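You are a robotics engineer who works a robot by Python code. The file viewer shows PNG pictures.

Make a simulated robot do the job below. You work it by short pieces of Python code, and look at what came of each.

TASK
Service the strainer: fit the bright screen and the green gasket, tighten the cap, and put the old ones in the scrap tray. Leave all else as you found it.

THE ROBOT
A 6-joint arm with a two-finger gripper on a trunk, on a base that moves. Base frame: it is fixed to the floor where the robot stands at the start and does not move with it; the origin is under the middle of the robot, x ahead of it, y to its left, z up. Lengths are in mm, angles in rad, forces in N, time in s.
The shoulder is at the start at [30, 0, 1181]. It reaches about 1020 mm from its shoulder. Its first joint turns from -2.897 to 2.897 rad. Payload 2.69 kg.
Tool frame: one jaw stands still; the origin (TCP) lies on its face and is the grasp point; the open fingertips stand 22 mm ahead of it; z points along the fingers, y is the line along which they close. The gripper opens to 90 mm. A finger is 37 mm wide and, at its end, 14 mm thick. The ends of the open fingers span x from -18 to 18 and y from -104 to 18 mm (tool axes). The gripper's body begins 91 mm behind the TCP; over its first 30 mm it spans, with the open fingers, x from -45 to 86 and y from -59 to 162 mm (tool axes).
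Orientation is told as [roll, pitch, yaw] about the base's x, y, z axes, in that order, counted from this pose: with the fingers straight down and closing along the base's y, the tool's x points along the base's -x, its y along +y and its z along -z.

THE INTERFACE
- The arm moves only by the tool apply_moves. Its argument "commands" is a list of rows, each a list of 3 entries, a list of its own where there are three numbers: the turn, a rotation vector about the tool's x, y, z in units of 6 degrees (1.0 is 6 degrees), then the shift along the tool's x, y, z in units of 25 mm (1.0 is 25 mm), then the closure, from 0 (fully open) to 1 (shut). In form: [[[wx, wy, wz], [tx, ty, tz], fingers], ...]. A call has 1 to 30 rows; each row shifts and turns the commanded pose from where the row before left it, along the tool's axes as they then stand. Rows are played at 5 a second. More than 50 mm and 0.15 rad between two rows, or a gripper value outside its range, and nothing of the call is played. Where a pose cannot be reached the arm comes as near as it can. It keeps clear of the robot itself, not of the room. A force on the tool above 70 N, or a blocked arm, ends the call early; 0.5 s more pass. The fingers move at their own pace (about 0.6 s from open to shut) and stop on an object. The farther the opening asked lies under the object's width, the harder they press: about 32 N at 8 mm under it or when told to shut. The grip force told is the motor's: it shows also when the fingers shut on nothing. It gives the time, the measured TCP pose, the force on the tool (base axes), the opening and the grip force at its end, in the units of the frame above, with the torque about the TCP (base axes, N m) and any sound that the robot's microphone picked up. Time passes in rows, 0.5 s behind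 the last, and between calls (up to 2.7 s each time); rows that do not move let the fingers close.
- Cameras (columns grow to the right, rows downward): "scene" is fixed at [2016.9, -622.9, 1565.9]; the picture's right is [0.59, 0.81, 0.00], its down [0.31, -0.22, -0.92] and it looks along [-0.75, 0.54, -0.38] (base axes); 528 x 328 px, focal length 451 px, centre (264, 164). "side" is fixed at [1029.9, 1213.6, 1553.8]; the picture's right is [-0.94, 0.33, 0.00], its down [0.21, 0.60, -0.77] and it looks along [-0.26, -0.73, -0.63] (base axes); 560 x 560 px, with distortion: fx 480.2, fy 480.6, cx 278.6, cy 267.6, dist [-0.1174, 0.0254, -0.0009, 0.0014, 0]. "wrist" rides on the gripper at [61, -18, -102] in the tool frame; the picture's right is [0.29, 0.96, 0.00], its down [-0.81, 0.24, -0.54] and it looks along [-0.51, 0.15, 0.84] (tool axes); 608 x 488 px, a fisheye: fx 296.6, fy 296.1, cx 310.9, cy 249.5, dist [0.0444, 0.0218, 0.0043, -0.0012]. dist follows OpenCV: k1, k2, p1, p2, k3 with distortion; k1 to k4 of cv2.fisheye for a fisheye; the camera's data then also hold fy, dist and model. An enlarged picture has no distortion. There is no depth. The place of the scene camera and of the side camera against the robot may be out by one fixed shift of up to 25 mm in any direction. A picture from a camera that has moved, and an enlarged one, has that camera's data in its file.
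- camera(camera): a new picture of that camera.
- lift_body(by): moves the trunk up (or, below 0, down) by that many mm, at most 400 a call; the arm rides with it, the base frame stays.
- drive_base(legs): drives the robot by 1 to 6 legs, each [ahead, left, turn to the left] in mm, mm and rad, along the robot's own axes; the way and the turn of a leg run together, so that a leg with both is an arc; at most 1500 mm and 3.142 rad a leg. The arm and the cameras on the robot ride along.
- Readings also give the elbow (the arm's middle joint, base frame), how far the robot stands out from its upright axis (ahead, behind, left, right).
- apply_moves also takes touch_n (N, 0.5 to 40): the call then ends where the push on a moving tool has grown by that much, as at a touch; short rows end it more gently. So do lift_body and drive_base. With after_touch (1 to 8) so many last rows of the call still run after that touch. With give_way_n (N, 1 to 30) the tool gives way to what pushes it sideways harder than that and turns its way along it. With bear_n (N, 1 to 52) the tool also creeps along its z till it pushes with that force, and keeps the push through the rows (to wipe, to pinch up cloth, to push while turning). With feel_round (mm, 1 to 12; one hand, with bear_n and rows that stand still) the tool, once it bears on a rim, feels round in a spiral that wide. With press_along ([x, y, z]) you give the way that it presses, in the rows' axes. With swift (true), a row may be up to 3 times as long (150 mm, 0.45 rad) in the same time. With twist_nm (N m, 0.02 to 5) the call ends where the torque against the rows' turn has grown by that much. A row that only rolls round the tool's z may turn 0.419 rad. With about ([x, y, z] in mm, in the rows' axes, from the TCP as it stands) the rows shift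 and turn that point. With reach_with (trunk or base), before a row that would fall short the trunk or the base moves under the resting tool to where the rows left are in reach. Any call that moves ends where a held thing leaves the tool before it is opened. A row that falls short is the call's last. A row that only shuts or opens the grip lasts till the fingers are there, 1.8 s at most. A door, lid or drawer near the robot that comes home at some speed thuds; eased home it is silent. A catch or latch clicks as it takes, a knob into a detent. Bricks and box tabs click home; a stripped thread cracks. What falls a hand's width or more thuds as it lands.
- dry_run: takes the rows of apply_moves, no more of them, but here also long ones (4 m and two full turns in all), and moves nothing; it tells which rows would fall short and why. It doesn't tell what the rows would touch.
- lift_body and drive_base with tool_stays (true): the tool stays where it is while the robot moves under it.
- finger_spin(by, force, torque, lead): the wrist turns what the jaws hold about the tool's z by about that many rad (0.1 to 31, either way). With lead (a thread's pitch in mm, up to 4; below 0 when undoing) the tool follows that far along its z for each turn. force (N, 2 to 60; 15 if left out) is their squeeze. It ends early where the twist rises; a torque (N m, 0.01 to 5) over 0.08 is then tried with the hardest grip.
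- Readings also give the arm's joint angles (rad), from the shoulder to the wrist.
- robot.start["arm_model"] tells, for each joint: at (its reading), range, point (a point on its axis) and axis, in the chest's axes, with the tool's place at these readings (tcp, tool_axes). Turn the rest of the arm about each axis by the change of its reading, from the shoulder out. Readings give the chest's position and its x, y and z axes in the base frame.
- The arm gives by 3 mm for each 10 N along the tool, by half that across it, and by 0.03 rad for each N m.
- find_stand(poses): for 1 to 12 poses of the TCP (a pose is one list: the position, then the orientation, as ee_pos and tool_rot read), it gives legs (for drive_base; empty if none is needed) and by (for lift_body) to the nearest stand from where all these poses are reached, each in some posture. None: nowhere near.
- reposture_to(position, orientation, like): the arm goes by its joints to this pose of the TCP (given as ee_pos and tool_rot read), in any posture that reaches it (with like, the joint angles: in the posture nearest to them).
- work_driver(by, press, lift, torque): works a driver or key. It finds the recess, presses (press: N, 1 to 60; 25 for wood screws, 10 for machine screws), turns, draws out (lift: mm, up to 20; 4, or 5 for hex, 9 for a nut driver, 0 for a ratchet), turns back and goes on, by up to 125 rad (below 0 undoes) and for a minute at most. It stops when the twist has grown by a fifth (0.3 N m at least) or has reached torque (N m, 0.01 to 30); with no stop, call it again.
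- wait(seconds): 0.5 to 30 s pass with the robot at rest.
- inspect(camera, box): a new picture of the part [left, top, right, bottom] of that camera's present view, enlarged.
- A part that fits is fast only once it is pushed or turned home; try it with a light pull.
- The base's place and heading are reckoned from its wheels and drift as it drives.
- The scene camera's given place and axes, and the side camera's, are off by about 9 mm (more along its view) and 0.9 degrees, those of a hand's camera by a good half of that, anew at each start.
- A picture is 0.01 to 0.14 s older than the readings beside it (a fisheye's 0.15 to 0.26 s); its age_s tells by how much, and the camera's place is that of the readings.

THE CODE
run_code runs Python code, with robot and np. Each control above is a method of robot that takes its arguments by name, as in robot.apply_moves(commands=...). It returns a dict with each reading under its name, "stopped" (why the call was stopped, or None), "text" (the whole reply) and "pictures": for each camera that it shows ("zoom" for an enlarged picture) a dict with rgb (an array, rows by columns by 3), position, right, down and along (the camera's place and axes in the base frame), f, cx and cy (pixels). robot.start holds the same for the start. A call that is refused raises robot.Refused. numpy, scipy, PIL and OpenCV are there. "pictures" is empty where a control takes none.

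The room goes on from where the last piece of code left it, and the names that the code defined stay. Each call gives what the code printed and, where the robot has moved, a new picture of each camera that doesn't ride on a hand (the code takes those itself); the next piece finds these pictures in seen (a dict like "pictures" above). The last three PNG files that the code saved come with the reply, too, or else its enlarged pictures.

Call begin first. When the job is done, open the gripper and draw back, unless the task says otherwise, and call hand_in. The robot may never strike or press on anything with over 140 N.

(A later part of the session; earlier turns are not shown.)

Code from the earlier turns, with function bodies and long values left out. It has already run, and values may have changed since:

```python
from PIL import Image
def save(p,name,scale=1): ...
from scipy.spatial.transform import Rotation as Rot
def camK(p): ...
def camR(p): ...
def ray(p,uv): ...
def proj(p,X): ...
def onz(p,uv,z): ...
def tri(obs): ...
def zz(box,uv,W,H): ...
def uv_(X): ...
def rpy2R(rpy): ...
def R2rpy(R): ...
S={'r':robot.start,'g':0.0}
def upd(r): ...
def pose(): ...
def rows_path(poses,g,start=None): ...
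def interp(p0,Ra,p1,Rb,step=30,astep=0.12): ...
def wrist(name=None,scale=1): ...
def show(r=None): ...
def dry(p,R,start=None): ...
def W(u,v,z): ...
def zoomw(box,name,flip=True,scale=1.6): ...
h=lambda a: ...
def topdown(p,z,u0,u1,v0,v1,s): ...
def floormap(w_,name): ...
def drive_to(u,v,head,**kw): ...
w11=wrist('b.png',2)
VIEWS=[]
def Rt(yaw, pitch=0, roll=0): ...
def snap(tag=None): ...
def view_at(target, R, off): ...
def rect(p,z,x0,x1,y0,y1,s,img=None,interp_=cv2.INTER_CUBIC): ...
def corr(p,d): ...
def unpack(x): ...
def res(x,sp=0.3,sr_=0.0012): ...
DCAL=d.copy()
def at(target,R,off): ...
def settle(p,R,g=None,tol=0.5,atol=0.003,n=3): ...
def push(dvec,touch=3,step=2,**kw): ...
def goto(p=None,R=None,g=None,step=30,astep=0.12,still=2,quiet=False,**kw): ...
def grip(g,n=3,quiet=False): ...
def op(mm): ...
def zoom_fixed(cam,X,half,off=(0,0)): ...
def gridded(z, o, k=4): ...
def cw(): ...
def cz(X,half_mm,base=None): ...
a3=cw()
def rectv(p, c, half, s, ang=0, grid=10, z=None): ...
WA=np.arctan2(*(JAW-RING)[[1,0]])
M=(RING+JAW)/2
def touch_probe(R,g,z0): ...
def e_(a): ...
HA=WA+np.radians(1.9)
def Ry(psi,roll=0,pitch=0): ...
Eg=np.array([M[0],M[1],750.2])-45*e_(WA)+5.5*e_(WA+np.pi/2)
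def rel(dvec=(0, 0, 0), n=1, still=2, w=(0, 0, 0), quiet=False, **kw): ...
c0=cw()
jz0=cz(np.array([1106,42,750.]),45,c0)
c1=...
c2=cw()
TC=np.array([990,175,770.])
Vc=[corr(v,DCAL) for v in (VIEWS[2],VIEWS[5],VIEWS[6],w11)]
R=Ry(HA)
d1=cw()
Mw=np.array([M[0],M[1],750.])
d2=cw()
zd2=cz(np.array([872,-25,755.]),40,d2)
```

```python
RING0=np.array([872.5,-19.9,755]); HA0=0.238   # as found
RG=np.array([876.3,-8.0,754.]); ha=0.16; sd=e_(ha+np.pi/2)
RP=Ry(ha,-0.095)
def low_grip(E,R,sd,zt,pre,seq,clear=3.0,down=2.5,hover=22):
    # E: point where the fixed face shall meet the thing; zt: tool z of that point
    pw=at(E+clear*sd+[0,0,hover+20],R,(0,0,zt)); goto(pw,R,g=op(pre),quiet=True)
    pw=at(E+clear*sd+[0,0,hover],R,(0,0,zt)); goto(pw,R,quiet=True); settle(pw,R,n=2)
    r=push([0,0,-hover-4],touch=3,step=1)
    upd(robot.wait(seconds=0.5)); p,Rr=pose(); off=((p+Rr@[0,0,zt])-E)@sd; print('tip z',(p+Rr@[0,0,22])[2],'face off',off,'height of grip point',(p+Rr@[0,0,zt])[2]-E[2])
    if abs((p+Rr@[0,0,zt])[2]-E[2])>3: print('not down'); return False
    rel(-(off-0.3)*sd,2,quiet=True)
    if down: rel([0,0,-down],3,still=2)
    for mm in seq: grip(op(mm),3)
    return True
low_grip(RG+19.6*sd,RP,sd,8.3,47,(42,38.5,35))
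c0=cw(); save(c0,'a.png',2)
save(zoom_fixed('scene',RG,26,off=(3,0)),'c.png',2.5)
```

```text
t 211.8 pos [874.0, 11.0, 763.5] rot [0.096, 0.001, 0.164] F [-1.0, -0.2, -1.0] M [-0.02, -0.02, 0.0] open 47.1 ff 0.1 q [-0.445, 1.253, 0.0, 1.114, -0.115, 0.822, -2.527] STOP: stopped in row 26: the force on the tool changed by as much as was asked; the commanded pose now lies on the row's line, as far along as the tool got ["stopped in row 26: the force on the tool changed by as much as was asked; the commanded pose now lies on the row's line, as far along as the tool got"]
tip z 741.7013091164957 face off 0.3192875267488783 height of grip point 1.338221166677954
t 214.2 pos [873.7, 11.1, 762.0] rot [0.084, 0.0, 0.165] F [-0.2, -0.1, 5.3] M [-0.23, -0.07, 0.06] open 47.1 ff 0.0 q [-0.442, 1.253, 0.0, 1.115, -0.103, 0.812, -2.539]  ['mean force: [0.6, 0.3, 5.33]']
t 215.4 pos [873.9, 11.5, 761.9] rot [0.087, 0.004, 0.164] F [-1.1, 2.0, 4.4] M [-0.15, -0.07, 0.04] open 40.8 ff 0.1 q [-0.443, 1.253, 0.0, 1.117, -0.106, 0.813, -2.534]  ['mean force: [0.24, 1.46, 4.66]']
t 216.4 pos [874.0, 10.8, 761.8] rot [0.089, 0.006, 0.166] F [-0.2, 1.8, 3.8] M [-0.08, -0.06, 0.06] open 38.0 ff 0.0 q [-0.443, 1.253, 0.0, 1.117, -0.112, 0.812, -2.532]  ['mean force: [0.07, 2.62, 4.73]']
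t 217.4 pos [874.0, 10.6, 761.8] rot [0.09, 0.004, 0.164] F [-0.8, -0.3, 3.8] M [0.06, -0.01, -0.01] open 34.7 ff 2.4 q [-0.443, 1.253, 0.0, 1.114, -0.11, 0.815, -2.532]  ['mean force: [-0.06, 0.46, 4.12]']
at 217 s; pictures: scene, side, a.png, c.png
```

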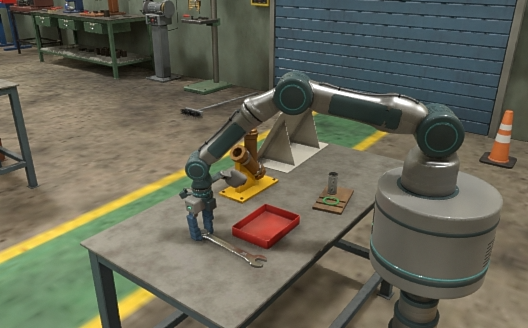

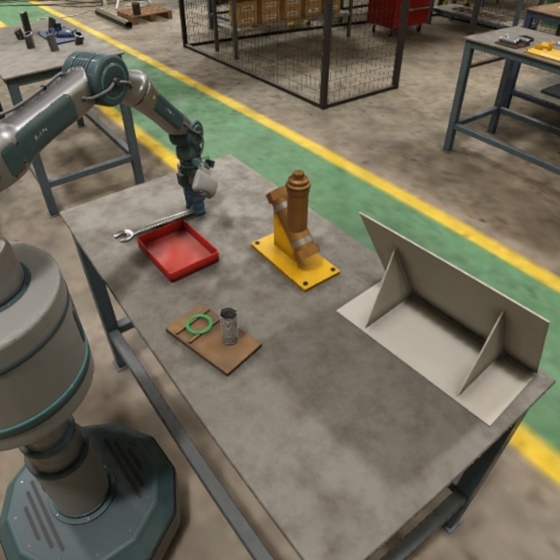

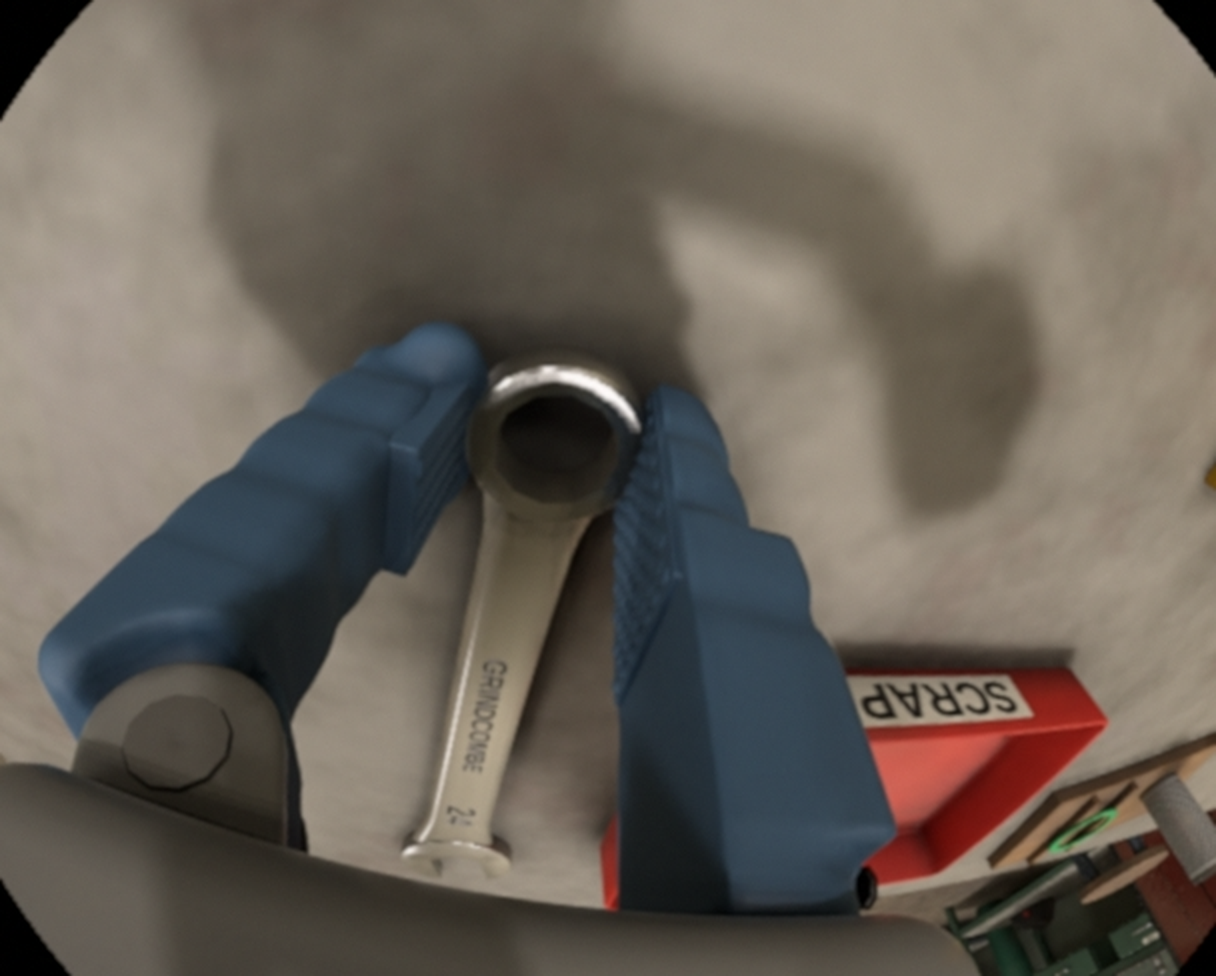

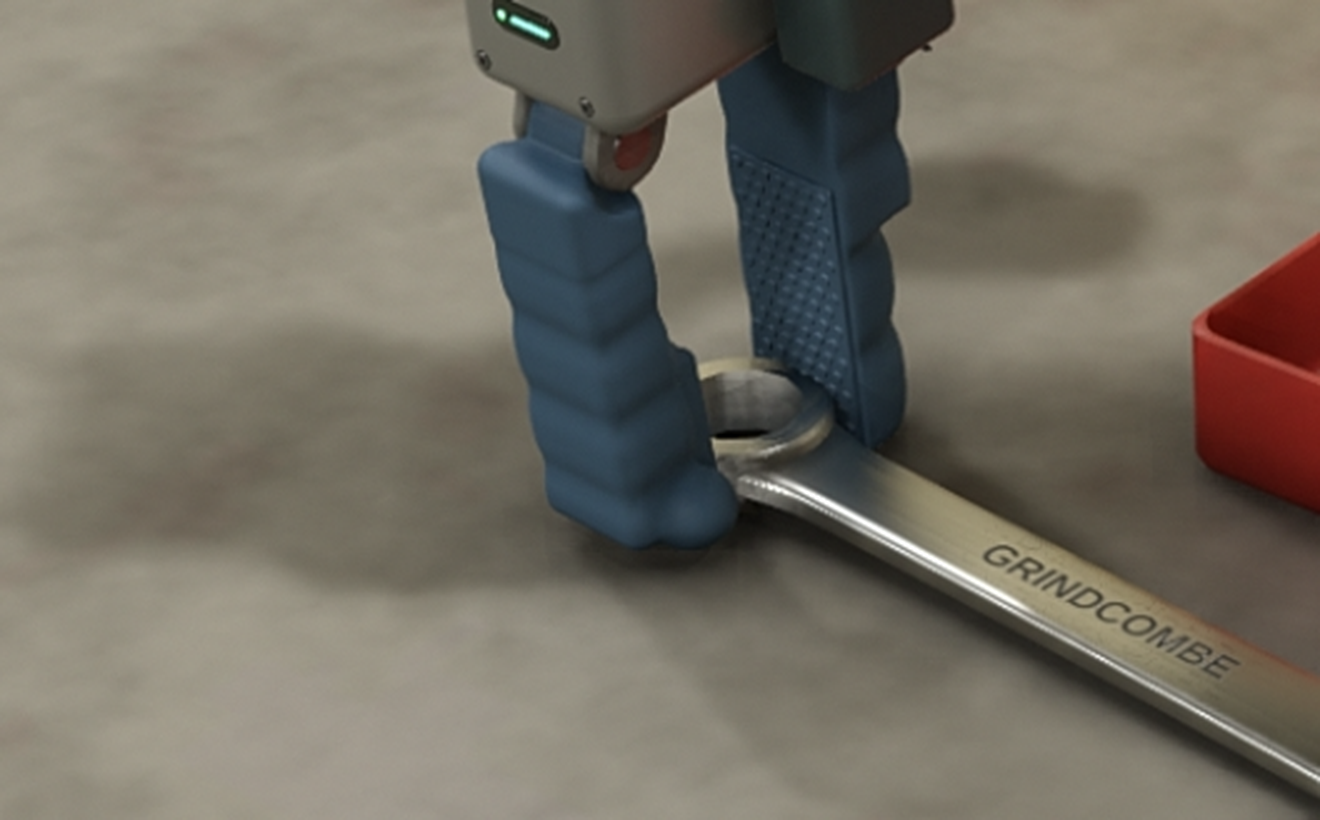

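```python
grip(op(31),3)
c0=cw(); z0=cz(at(pose()[0],pose()[1],(0,18,-8)),30,c0)
if S['r']['finger_force']>6:
    rel([0,0,9],4,still=3)
    upd(robot.wait(seconds=5)); show()
    c1=cw(); z1=cz(at(pose()[0],pose()[1],(0,18,-8)),30,c1)
    Image.fromarray(np.hstack([c0['rgb'],c1['rgb']])).save('a.png')
    Image.fromarray(np.hstack([z0['rgb'],z1['rgb']])).save('b.png')
save(zoom_fixed('scene',RG,26,off=(3,0)),'c.png',2.5)
```

```text
t 218.4 pos [874.0, 10.6, 761.8] rot [0.09, 0.004, 0.164] F [-0.7, -0.3, 3.3] M [0.0, 0.01, -0.02] open 34.7 ff 15.2 q [-0.443, 1.255, 0.0, 1.114, -0.11, 0.817, -2.531]  ['mean force: [-0.64, -0.4, 3.88]']
t 219.9 pos [874.1, 10.9, 768.6] rot [0.091, 0.005, 0.164] F [0.3, 0.3, -1.1] M [0.0, 0.07, -0.05] open 34.7 ff 14.9 q [-0.445, 1.237, 0.0, 1.131, -0.113, 0.815, -2.529]  ['mean force: [-0.26, -0.32, -1.54]']
t 224.9 pos [874.2, 10.9, 768.5] rot [0.091, 0.005, 0.164] F [0.5, 0.2, -1.7] M [0.0, 0.07, -0.01] open 34.7 ff 14.9 q [-0.445, 1.237, 0.0, 1.129, -0.112, 0.817, -2.529]  ['mean force: [-0.25, -0.03, -1.63]']
at 225 s; pictures: scene, side, a.png, b.png, c.png
```

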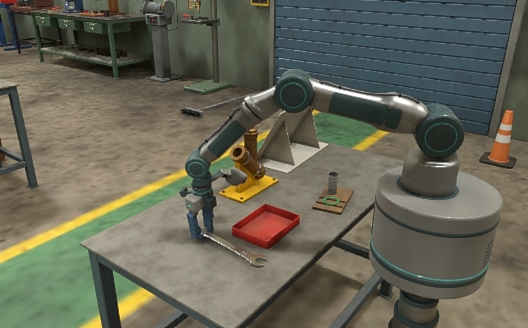

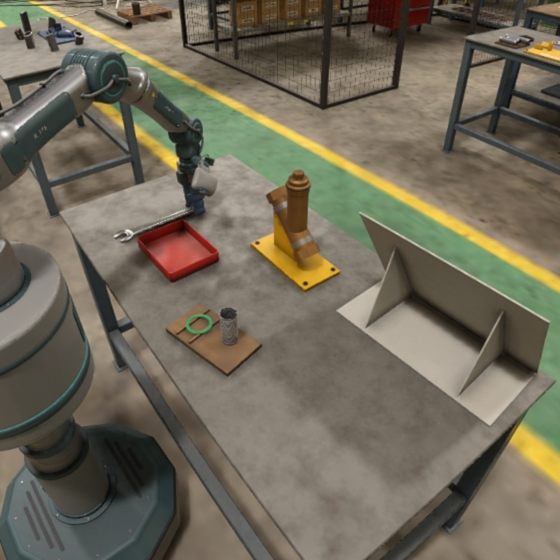

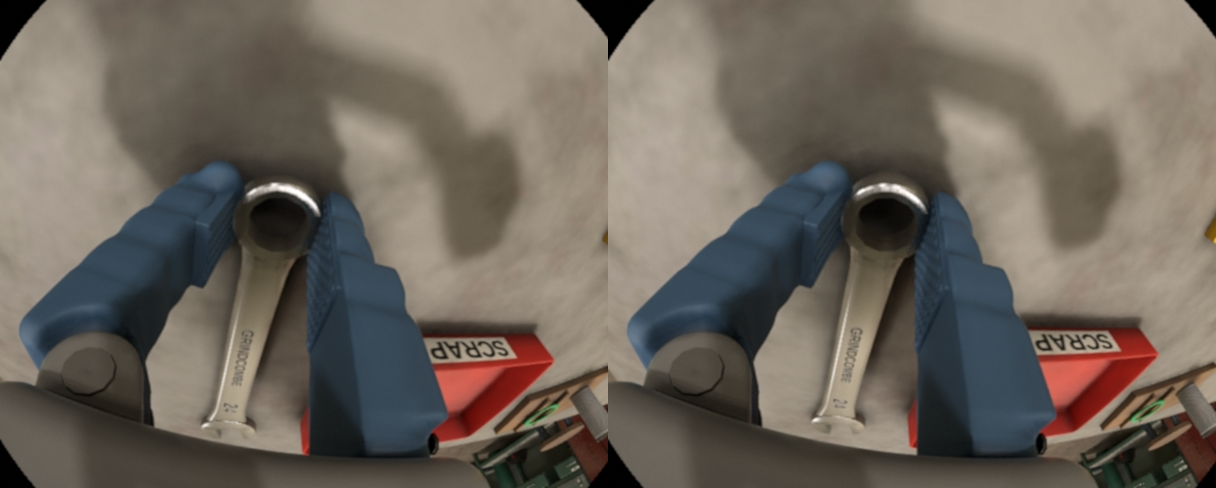

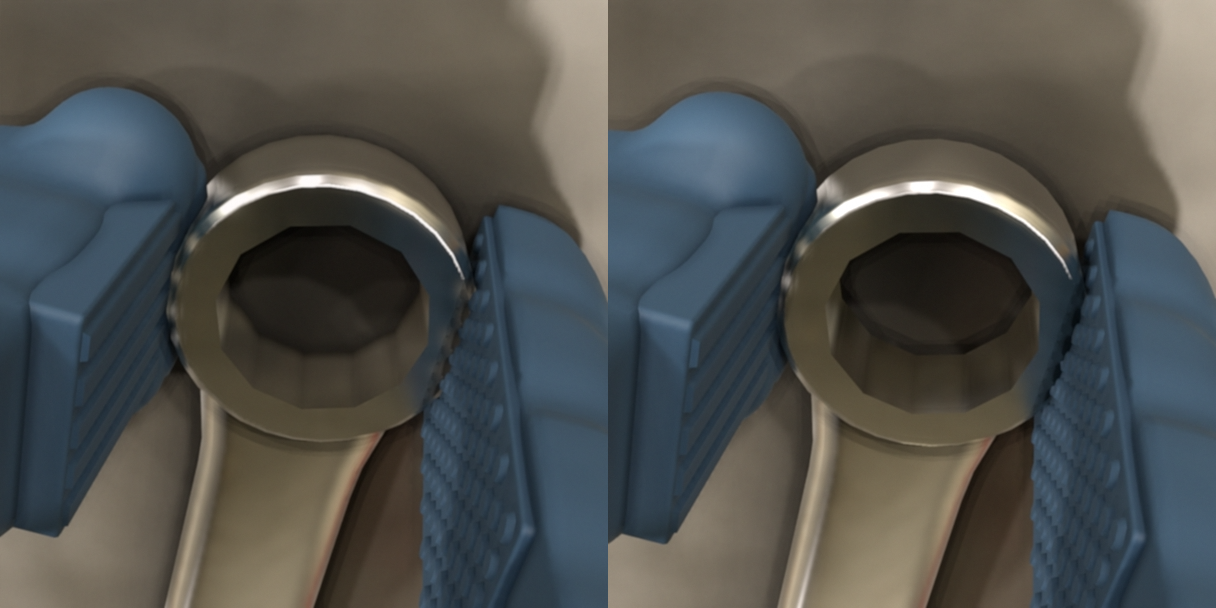

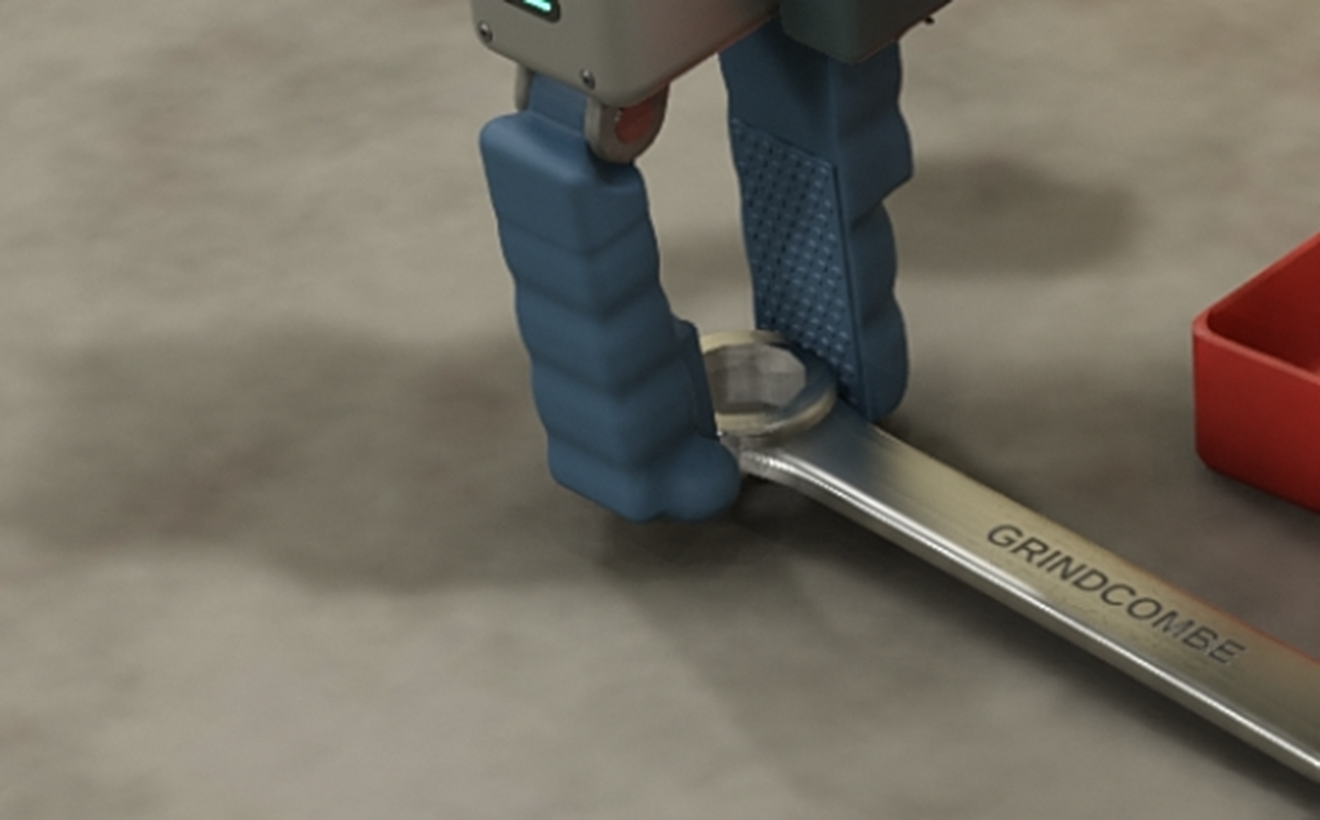

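```python
p,R=pose(); RC_T=np.array([0,-17.4,14.5]); c_now=p+R@RC_T; R_lev=R.copy(); print(c_now)
def tray(x,y,z): return np.array([TC[0],TC[1],z])+x*e_(HA)+y*e_(HA+np.pi/2)
def ringpose(c,a):
    hgt=c[2]-747.7; beta=np.arcsin(np.clip((hgt-4)/262,0,1))
    R=Rot.from_rotvec([0,0,a-ha]).as_matrix()@Rot.from_rotvec(sd*beta).as_matrix()@R_lev
    return c-R@RC_T,R
def play(poses,still=2,**kw):
    rows=rows_path(poses,S['g'])+[[[0,0,0],[0,0,0],S['g']]]*still
    for i in range(0,len(rows),30):
        r=upd(robot.apply_moves(commands=rows[i:i+30],**kw))
        if r['stopped'] or 'out of reach' in r['text']: break
    show(r); return r
c1_=np.array([c_now[0],c_now[1],747.7+43]); c2_=tray(0,-140,747.7+43); a2_=HA-np.pi/2
ps=[ringpose(c_now+(c1_-c_now)*t,ha) for t in np.linspace(0,1,7)[1:]]
ps+=[ringpose(c1_+(c2_-c1_)*t,ha+(a2_-ha)*t) for t in np.linspace(0,1,23)[1:]]
print(robot.dry_run(commands=rows_path(ps,S['g']))['text'])
play(ps)
c1=cw(); save(c1,'a.png',2)
save(zoom_fixed('scene',c2_-60*e_(HA+np.pi/2),40,off=(3,0)),'c.png',2.5)
```

```text
[876.735  -4.909 752.479]
every row is in reach
t 231.0 pos [1038.7, 41.9, 806.9] rot [0.097, 0.157, -1.324] F [-0.1, 0.4, -0.7] M [-0.13, -0.07, 0.15] open 34.3 ff 14.3 q [-0.593, 0.969, 0.0, 1.662, -0.117, 0.681, -0.867]  ['mean force: [0.34, 0.58, -1.38]']
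at 231 s; pictures: scene, side, a.png, c.png
```

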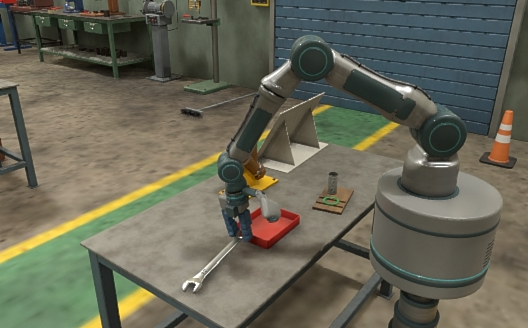

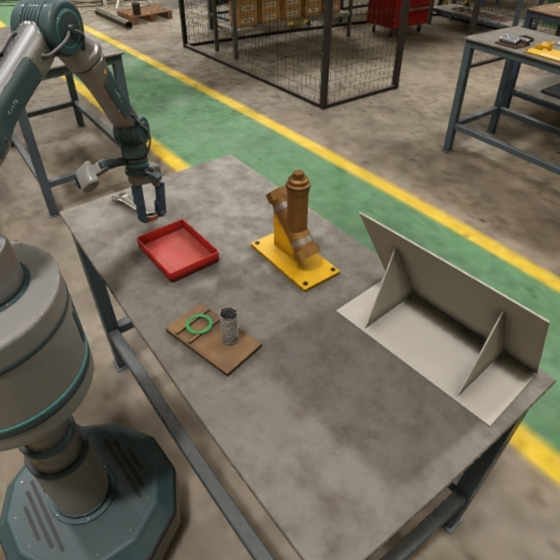

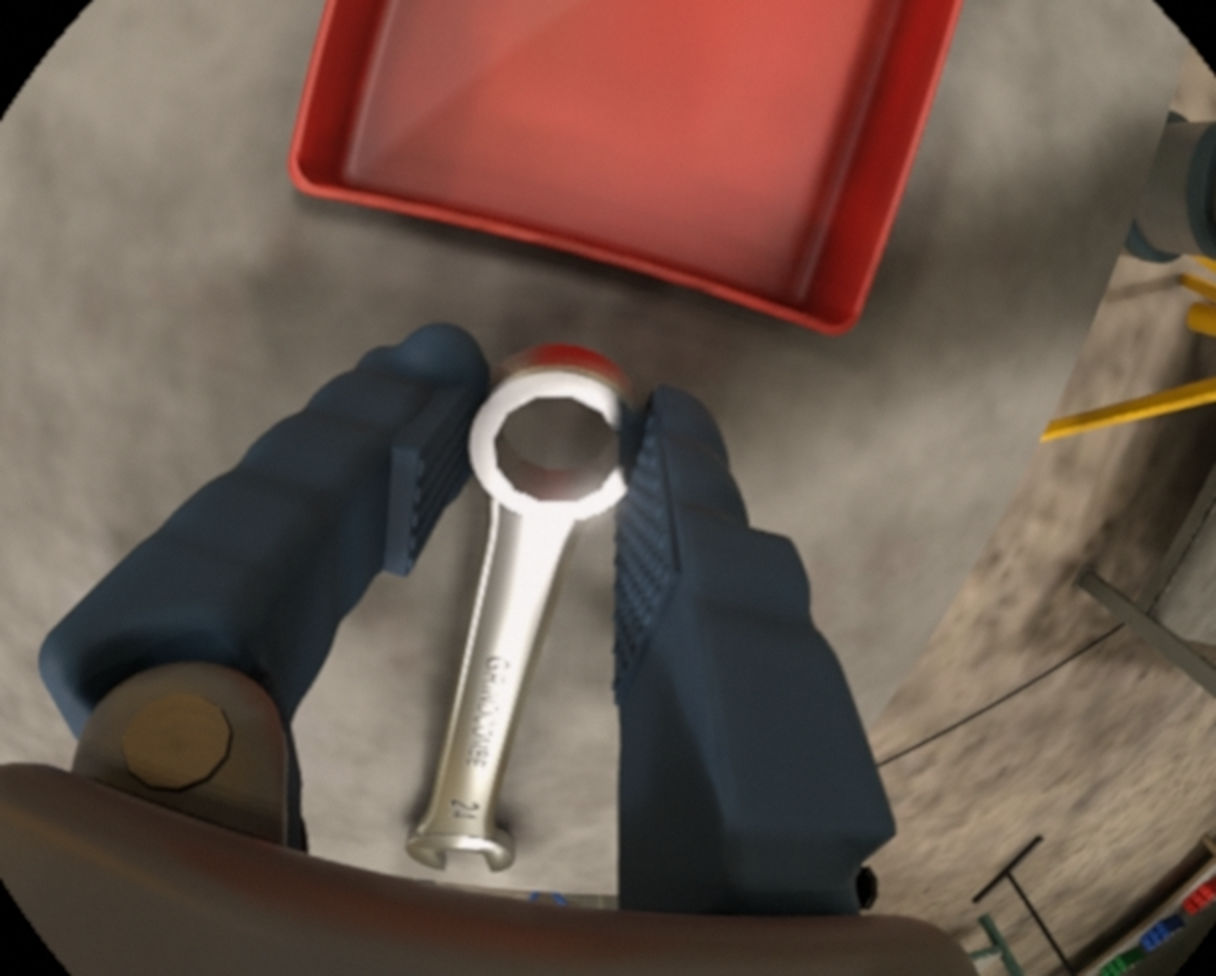

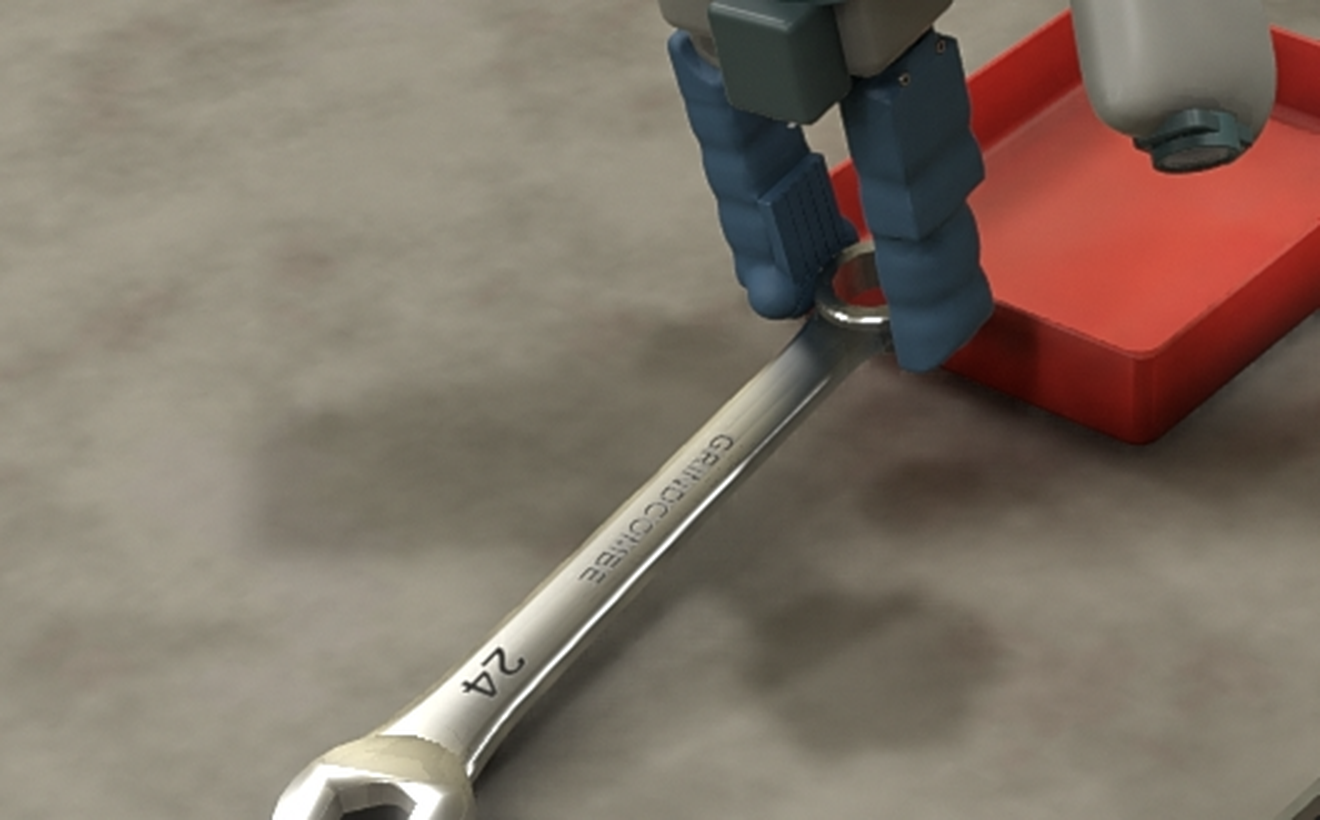

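```python
c3_=tray(0,-68,747.7+43)
play([ringpose(c2_+(c3_-c2_)*t,a2_) for t in np.linspace(0,1,9)[1:]])
c4_=tray(0,-68,780)
play([ringpose(c3_+(c4_-c3_)*t,a2_) for t in np.linspace(0,1,5)[1:]])
for i in range(8):
    r=rel([0,0,-1.2],1,still=3,quiet=True); print(r['ee_pos'],r['mean force'],r['moment'],r['opening'])
    if r['mean force'][2]>-0.2: break
c1=cw(); save(c1,'a.png',2)
save(zoom_fixed('scene',c4_-60*e_(HA+np.pi/2),40,off=(3,0)),'c.png',2.5)
```

```text
t 233.1 pos [1024.8, 110.4, 807.2] rot [0.089, 0.158, -1.336] F [0.6, 0.2, -0.7] M [-0.06, -0.03, -0.01] open 34.3 ff 15.2 q [-0.489, 0.913, 0.0, 1.808, -0.175, 0.578, -0.904]  ['mean force: [0.55, 0.21, -1.29]']
t 234.4 pos [1019.8, 110.4, 797.8] rot [0.088, 0.112, -1.325] F [0.5, -0.6, 1.1] M [0.0, 0.05, 0.05] open 34.3 ff 14.8 q [-0.468, 0.93, 0.0, 1.808, -0.115, 0.532, -0.99]  ['mean force: [0.37, -0.43, 1.98]']
[1019.6, 110.4, 797.7] [2.46, -0.56, 6.66] [-0.02, 0.08, 0.1] 34.3
at 235 s; pictures: scene, side, a.png, c.png
```

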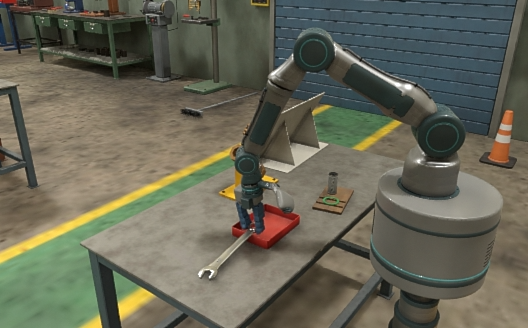

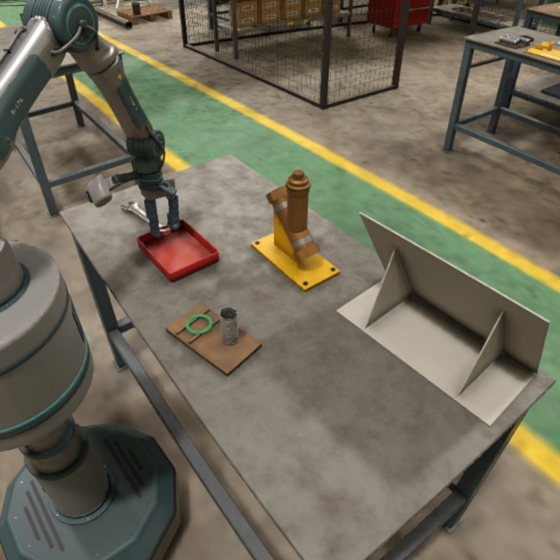

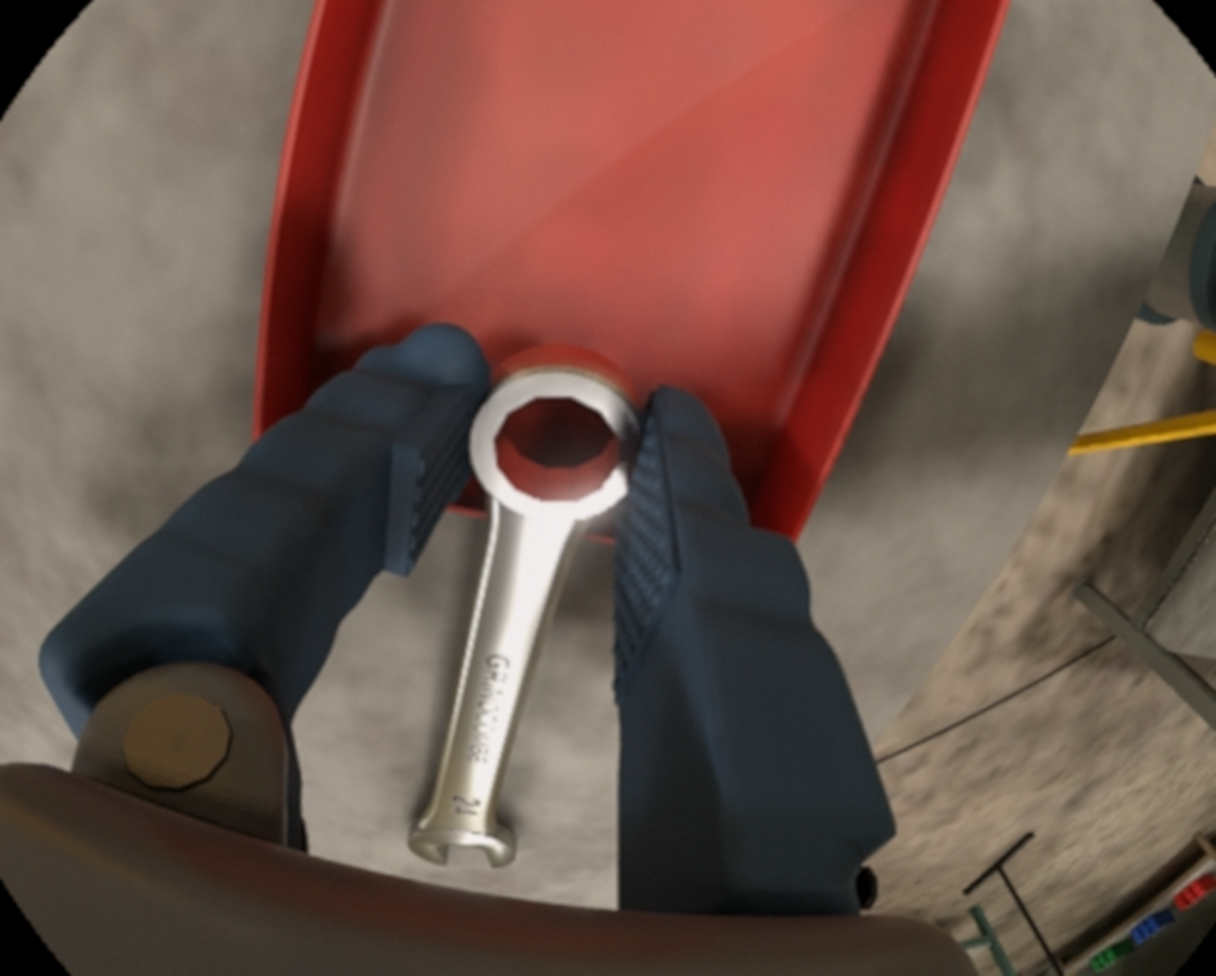

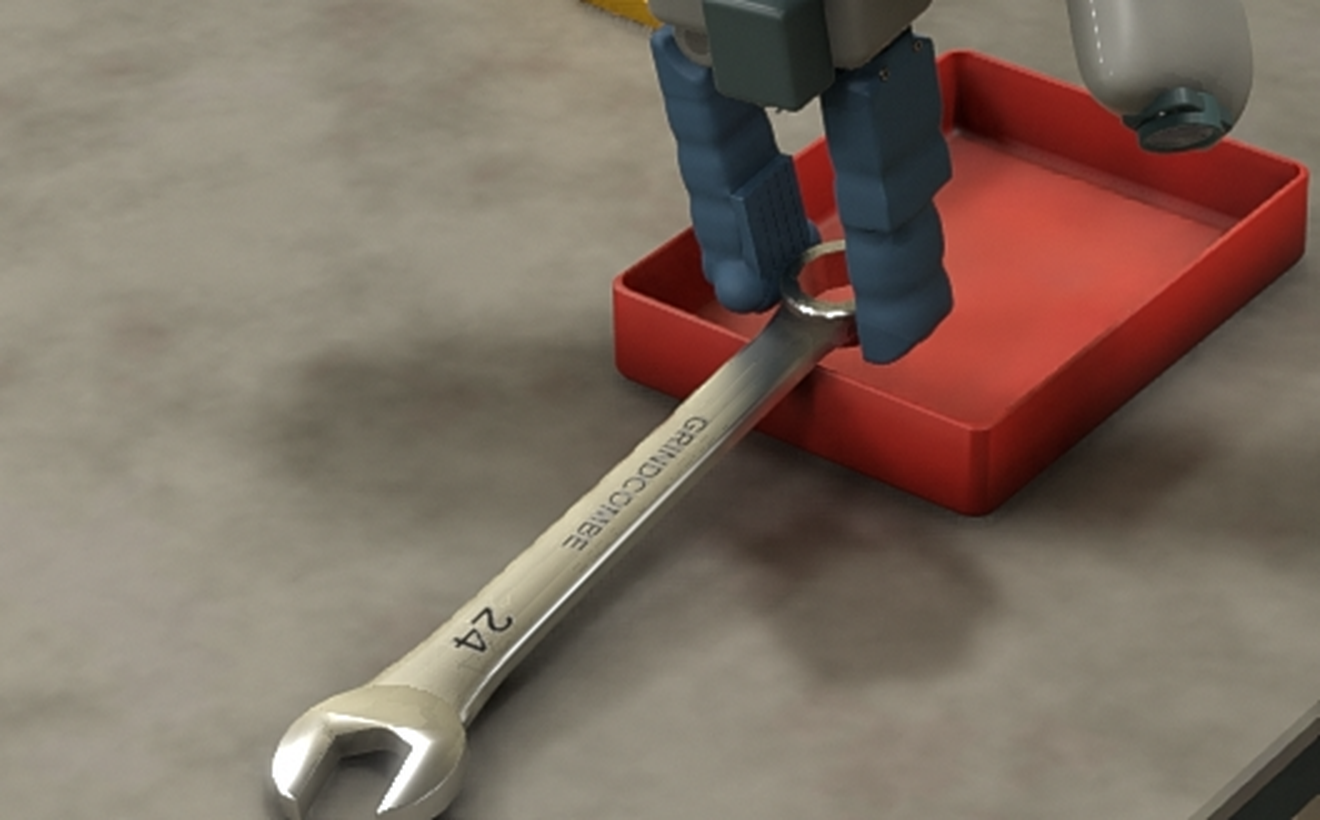

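```python
rel([0,0,1.0],1,still=3)
grip(op(39),3); grip(op(46),2)
rel(3*e_(HA),1,quiet=True)
rel([0,0,45],4)
f1=cw()
R=Ry(a2_); goto(at(tray(0,-150,770),R,(15,-20,85)),R,g=op(60)); f2=cw()
goto(at(tray(0,-310,750),R,(25,-35,95)),R); f3=cw()
Image.fromarray(np.hstack([f2['rgb'],f3['rgb']])).resize((1824,732),Image.LANCZOS).save('a.png')
save(zoom_fixed('scene',c4_-100*e_(HA+np.pi/2),40,off=(3,0)),'c.png',2.5)
```

```text
t 236.2 pos [1019.5, 110.3, 797.8] rot [0.09, 0.11, -1.323] F [1.6, 0.5, 4.0] M [-0.01, 0.09, 0.09] open 34.3 ff 14.7 q [-0.468, 0.932, 0.0, 1.806, -0.113, 0.532, -0.993]  ['mean force: [1.18, 0.47, 4.66]']
t 237.8 pos [1020.7, 109.4, 797.1] rot [0.092, 0.111, -1.324] F [0.1, -0.8, 0.2] M [0.01, 0.05, 0.0] open 38.4 ff 0.0 q [-0.468, 0.932, 0.0, 1.803, -0.11, 0.538, -0.995]  ['mean force: [-0.14, -0.18, -0.31]']
t 238.8 pos [1019.7, 109.8, 797.2] rot [0.088, 0.107, -1.326] F [0.4, -0.4, 0.9] M [0.01, 0.0, -0.04] open 45.6 ff 0.0 q [-0.466, 0.929, 0.0, 1.81, -0.11, 0.529, -0.995]  ['mean force: [0.18, 0.04, -0.01]']
t 240.8 pos [1021.1, 111.9, 841.1] rot [0.094, 0.112, -1.325] F [0.5, 0.2, 0.2] M [0.0, -0.01, -0.01] open 45.6 ff 0.0 q [-0.468, 0.838, 0.0, 1.84, -0.101, 0.599, -1.005]  ['mean force: [-0.3, 0.02, 0.08]']
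t 242.2 pos [1049.3, 19.8, 855.8] rot [0.0, 0.001, -1.329] F [-0.8, 0.5, 0.1] M [-0.05, -0.01, 0.01] open 59.5 ff 0.0 q [-0.604, 0.82, 0.0, 1.799, 0.0, 0.518, -0.955]  ['mean force: [0.31, -0.48, 0.07]']
t 243.9 pos [1103.0, -144.9, 842.8] rot [0.001, 0.0, -1.329] F [0.1, -0.1, 0.6] M [-0.02, 0.01, -0.03] open 59.5 ff 0.0 q [-0.833, 1.021, 0.0, 1.372, 0.0, 0.745, -0.728]  ['mean force: [0.25, -0.48, 0.35]']
at 244 s; pictures: scene, side, a.png, c.png
```

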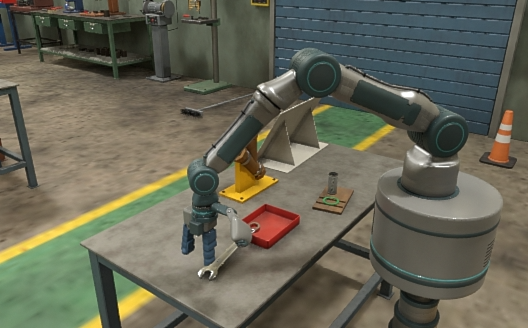

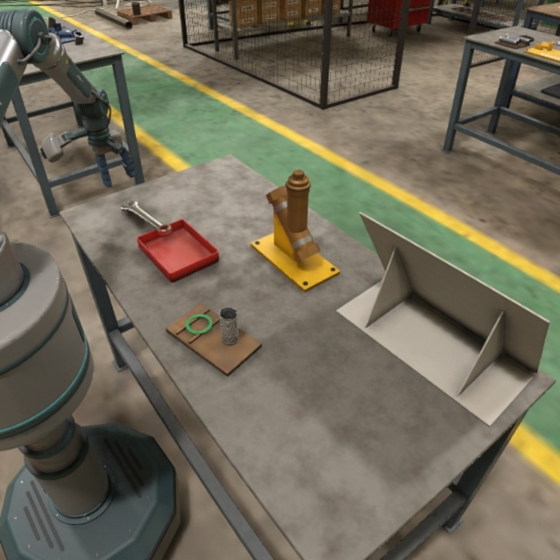

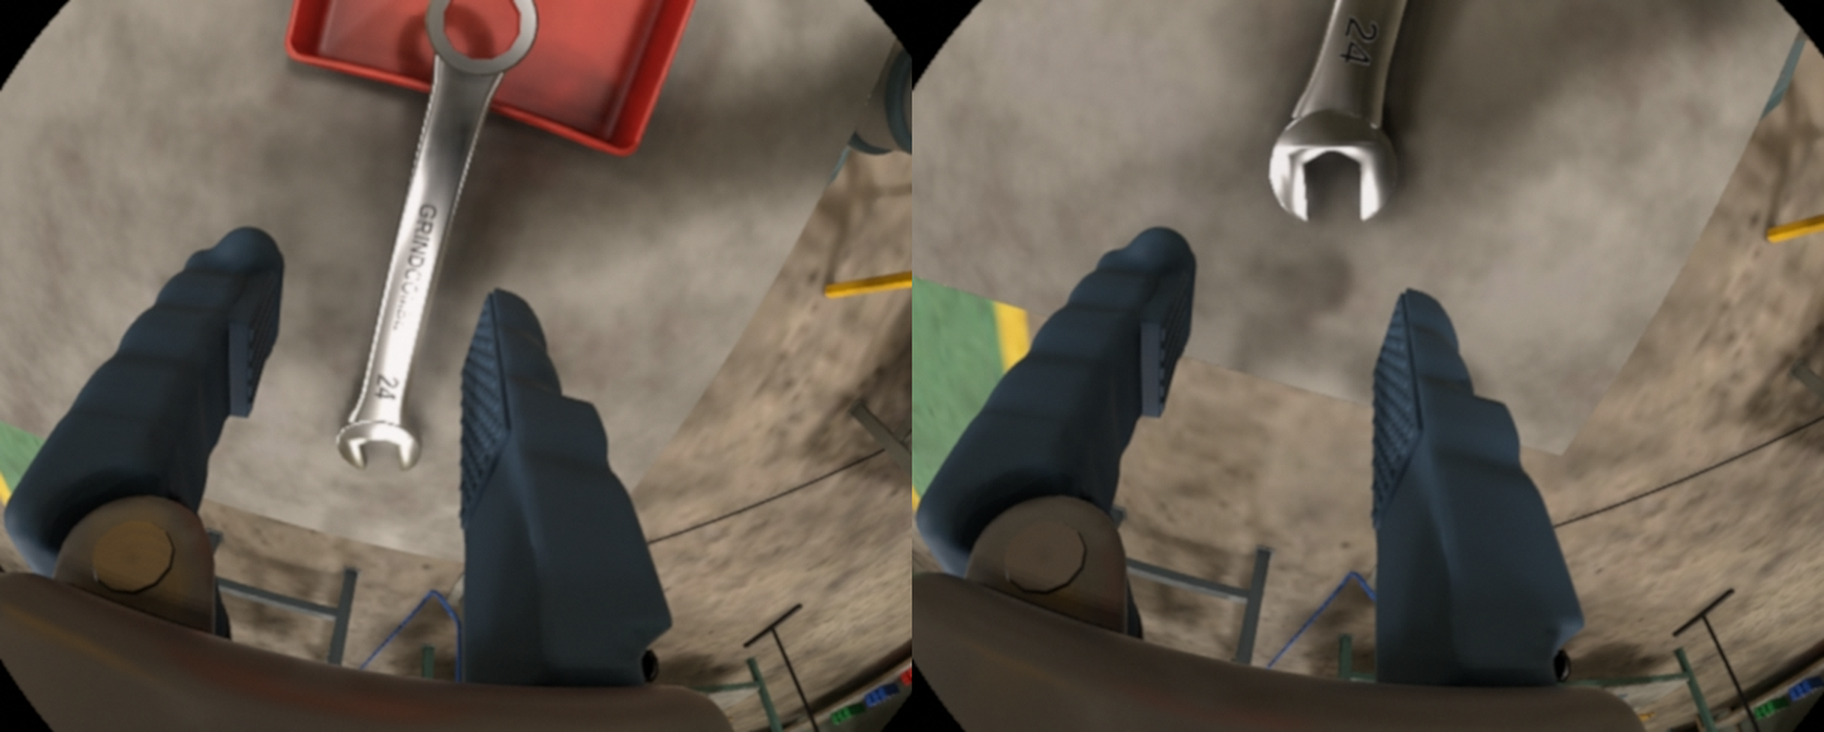

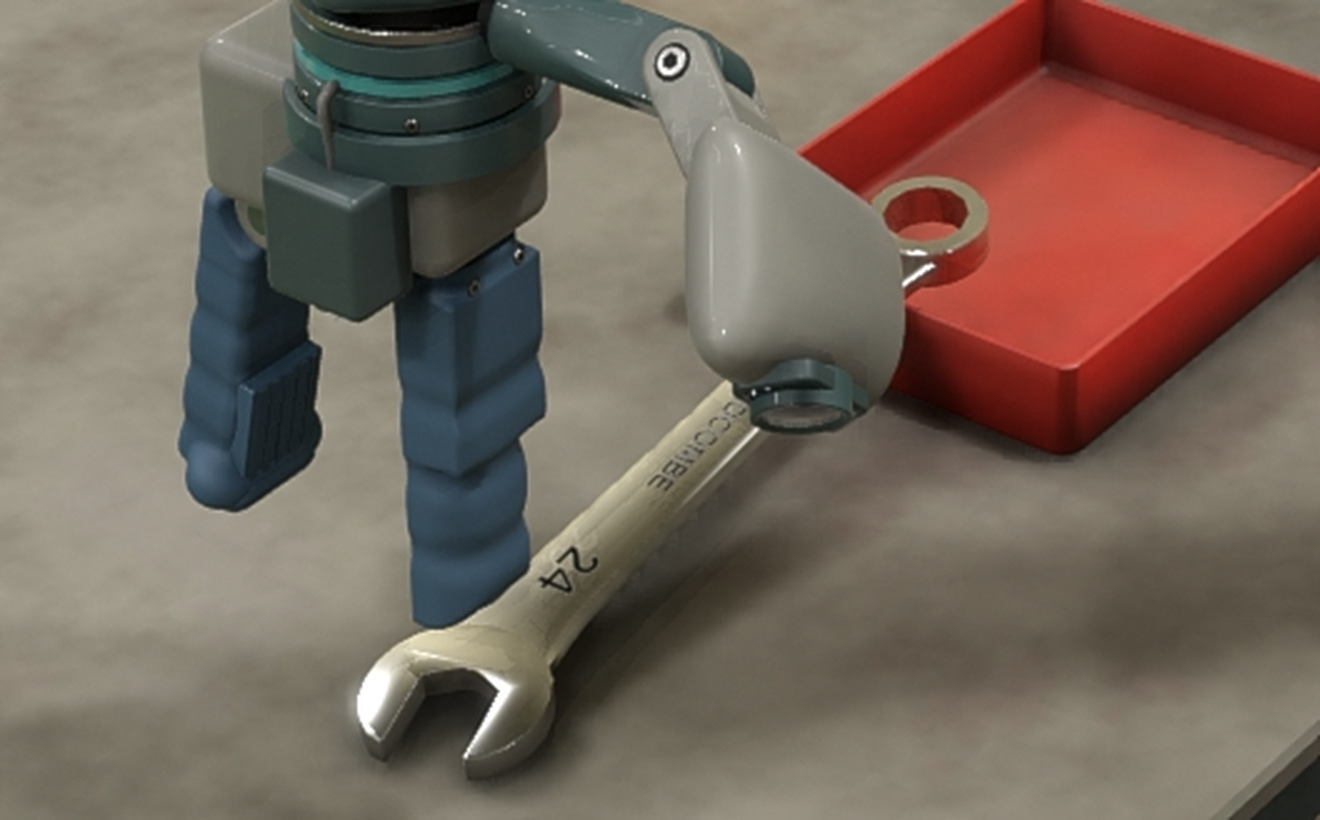

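```python
def wpt(x,y,z): return np.array([1097,36,z])+x*e_(WA)+y*e_(WA+np.pi/2)
JW={'A':wpt(24.4,21.6,750.6),'B':wpt(-0.4,13.2,750.6),'C':wpt(7.4,-10.2,750.6),'D':wpt(32.5,-2.4,750.6)}
jd=(JW['A']+JW['D']-JW['B']-JW['C']); jd/=np.linalg.norm(jd); seat=(JW['B']+JW['C'])/2+8.6*jd; seat[2]=745.4
rc=np.array([872.5,-19.9,747.7]); xw=seat-rc; xw/=np.linalg.norm(xw); yw=np.cross([0,0,1.],xw); yw/=np.linalg.norm(yw); Rw0=np.c_[xw,yw,np.cross(xw,yw)]
WM={k:Rw0.T@(v-seat) for k,v in JW.items()}; WM['R']=Rw0.T@(np.array([872.5,-19.9,755.1])-seat); JD=Rw0.T@jd
seat0=seat.copy(); print(WM,JD,np.degrees(np.arctan2(JD[1],JD[0])),np.arctan2(xw[1],xw[0]))
print('handle edge at grip',Rw0.T@(Eg-seat))
zf3=cz(tray(0,-312,752),38,f3)
R=Ry(a2_); goto(at(tray(0,-70,785),R,(15,-25,70)),R); f4=cw(); zf4=cz(tray(0,-68,790),32,f4)
def side_by(ims,name,scale=1):
    a=np.hstack([i['rgb'] if isinstance(i,dict) else i for i in ims]); Image.fromarray(a).resize((int(a.shape[1]*scale),int(a.shape[0]*scale)),Image.LANCZOS).save(name)
side_by([zf3,zf4],'a.png',1.5)
```

```text
{'A': array([13.594, 16.732,  5.329]), 'B': array([-11.622,   9.684,   5.09 ]), 'C': array([ -5.098, -14.103,   5.152]), 'D': array([20.386, -7.67 ,  5.393]), 'R': array([-243.296,   -0.   ,    7.4  ])} [0.966 0.257 0.009] 14.89091393589176 0.25924498422741316
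handle edge at grip [-169.266   10.499    3.2  ]
t 246.2 pos [1037.5, 99.3, 855.6] rot [-0.005, -0.003, -1.335] F [-0.2, -0.2, 0.3] M [0.03, 0.0, -0.02] open 59.5 ff 0.1 q [-0.48, 0.754, 0.0, 1.969, 0.0, 0.408, -1.075]  ['mean force: [-0.47, 0.56, 0.06]']
at 246 s; pictures: scene, side, a.png
```

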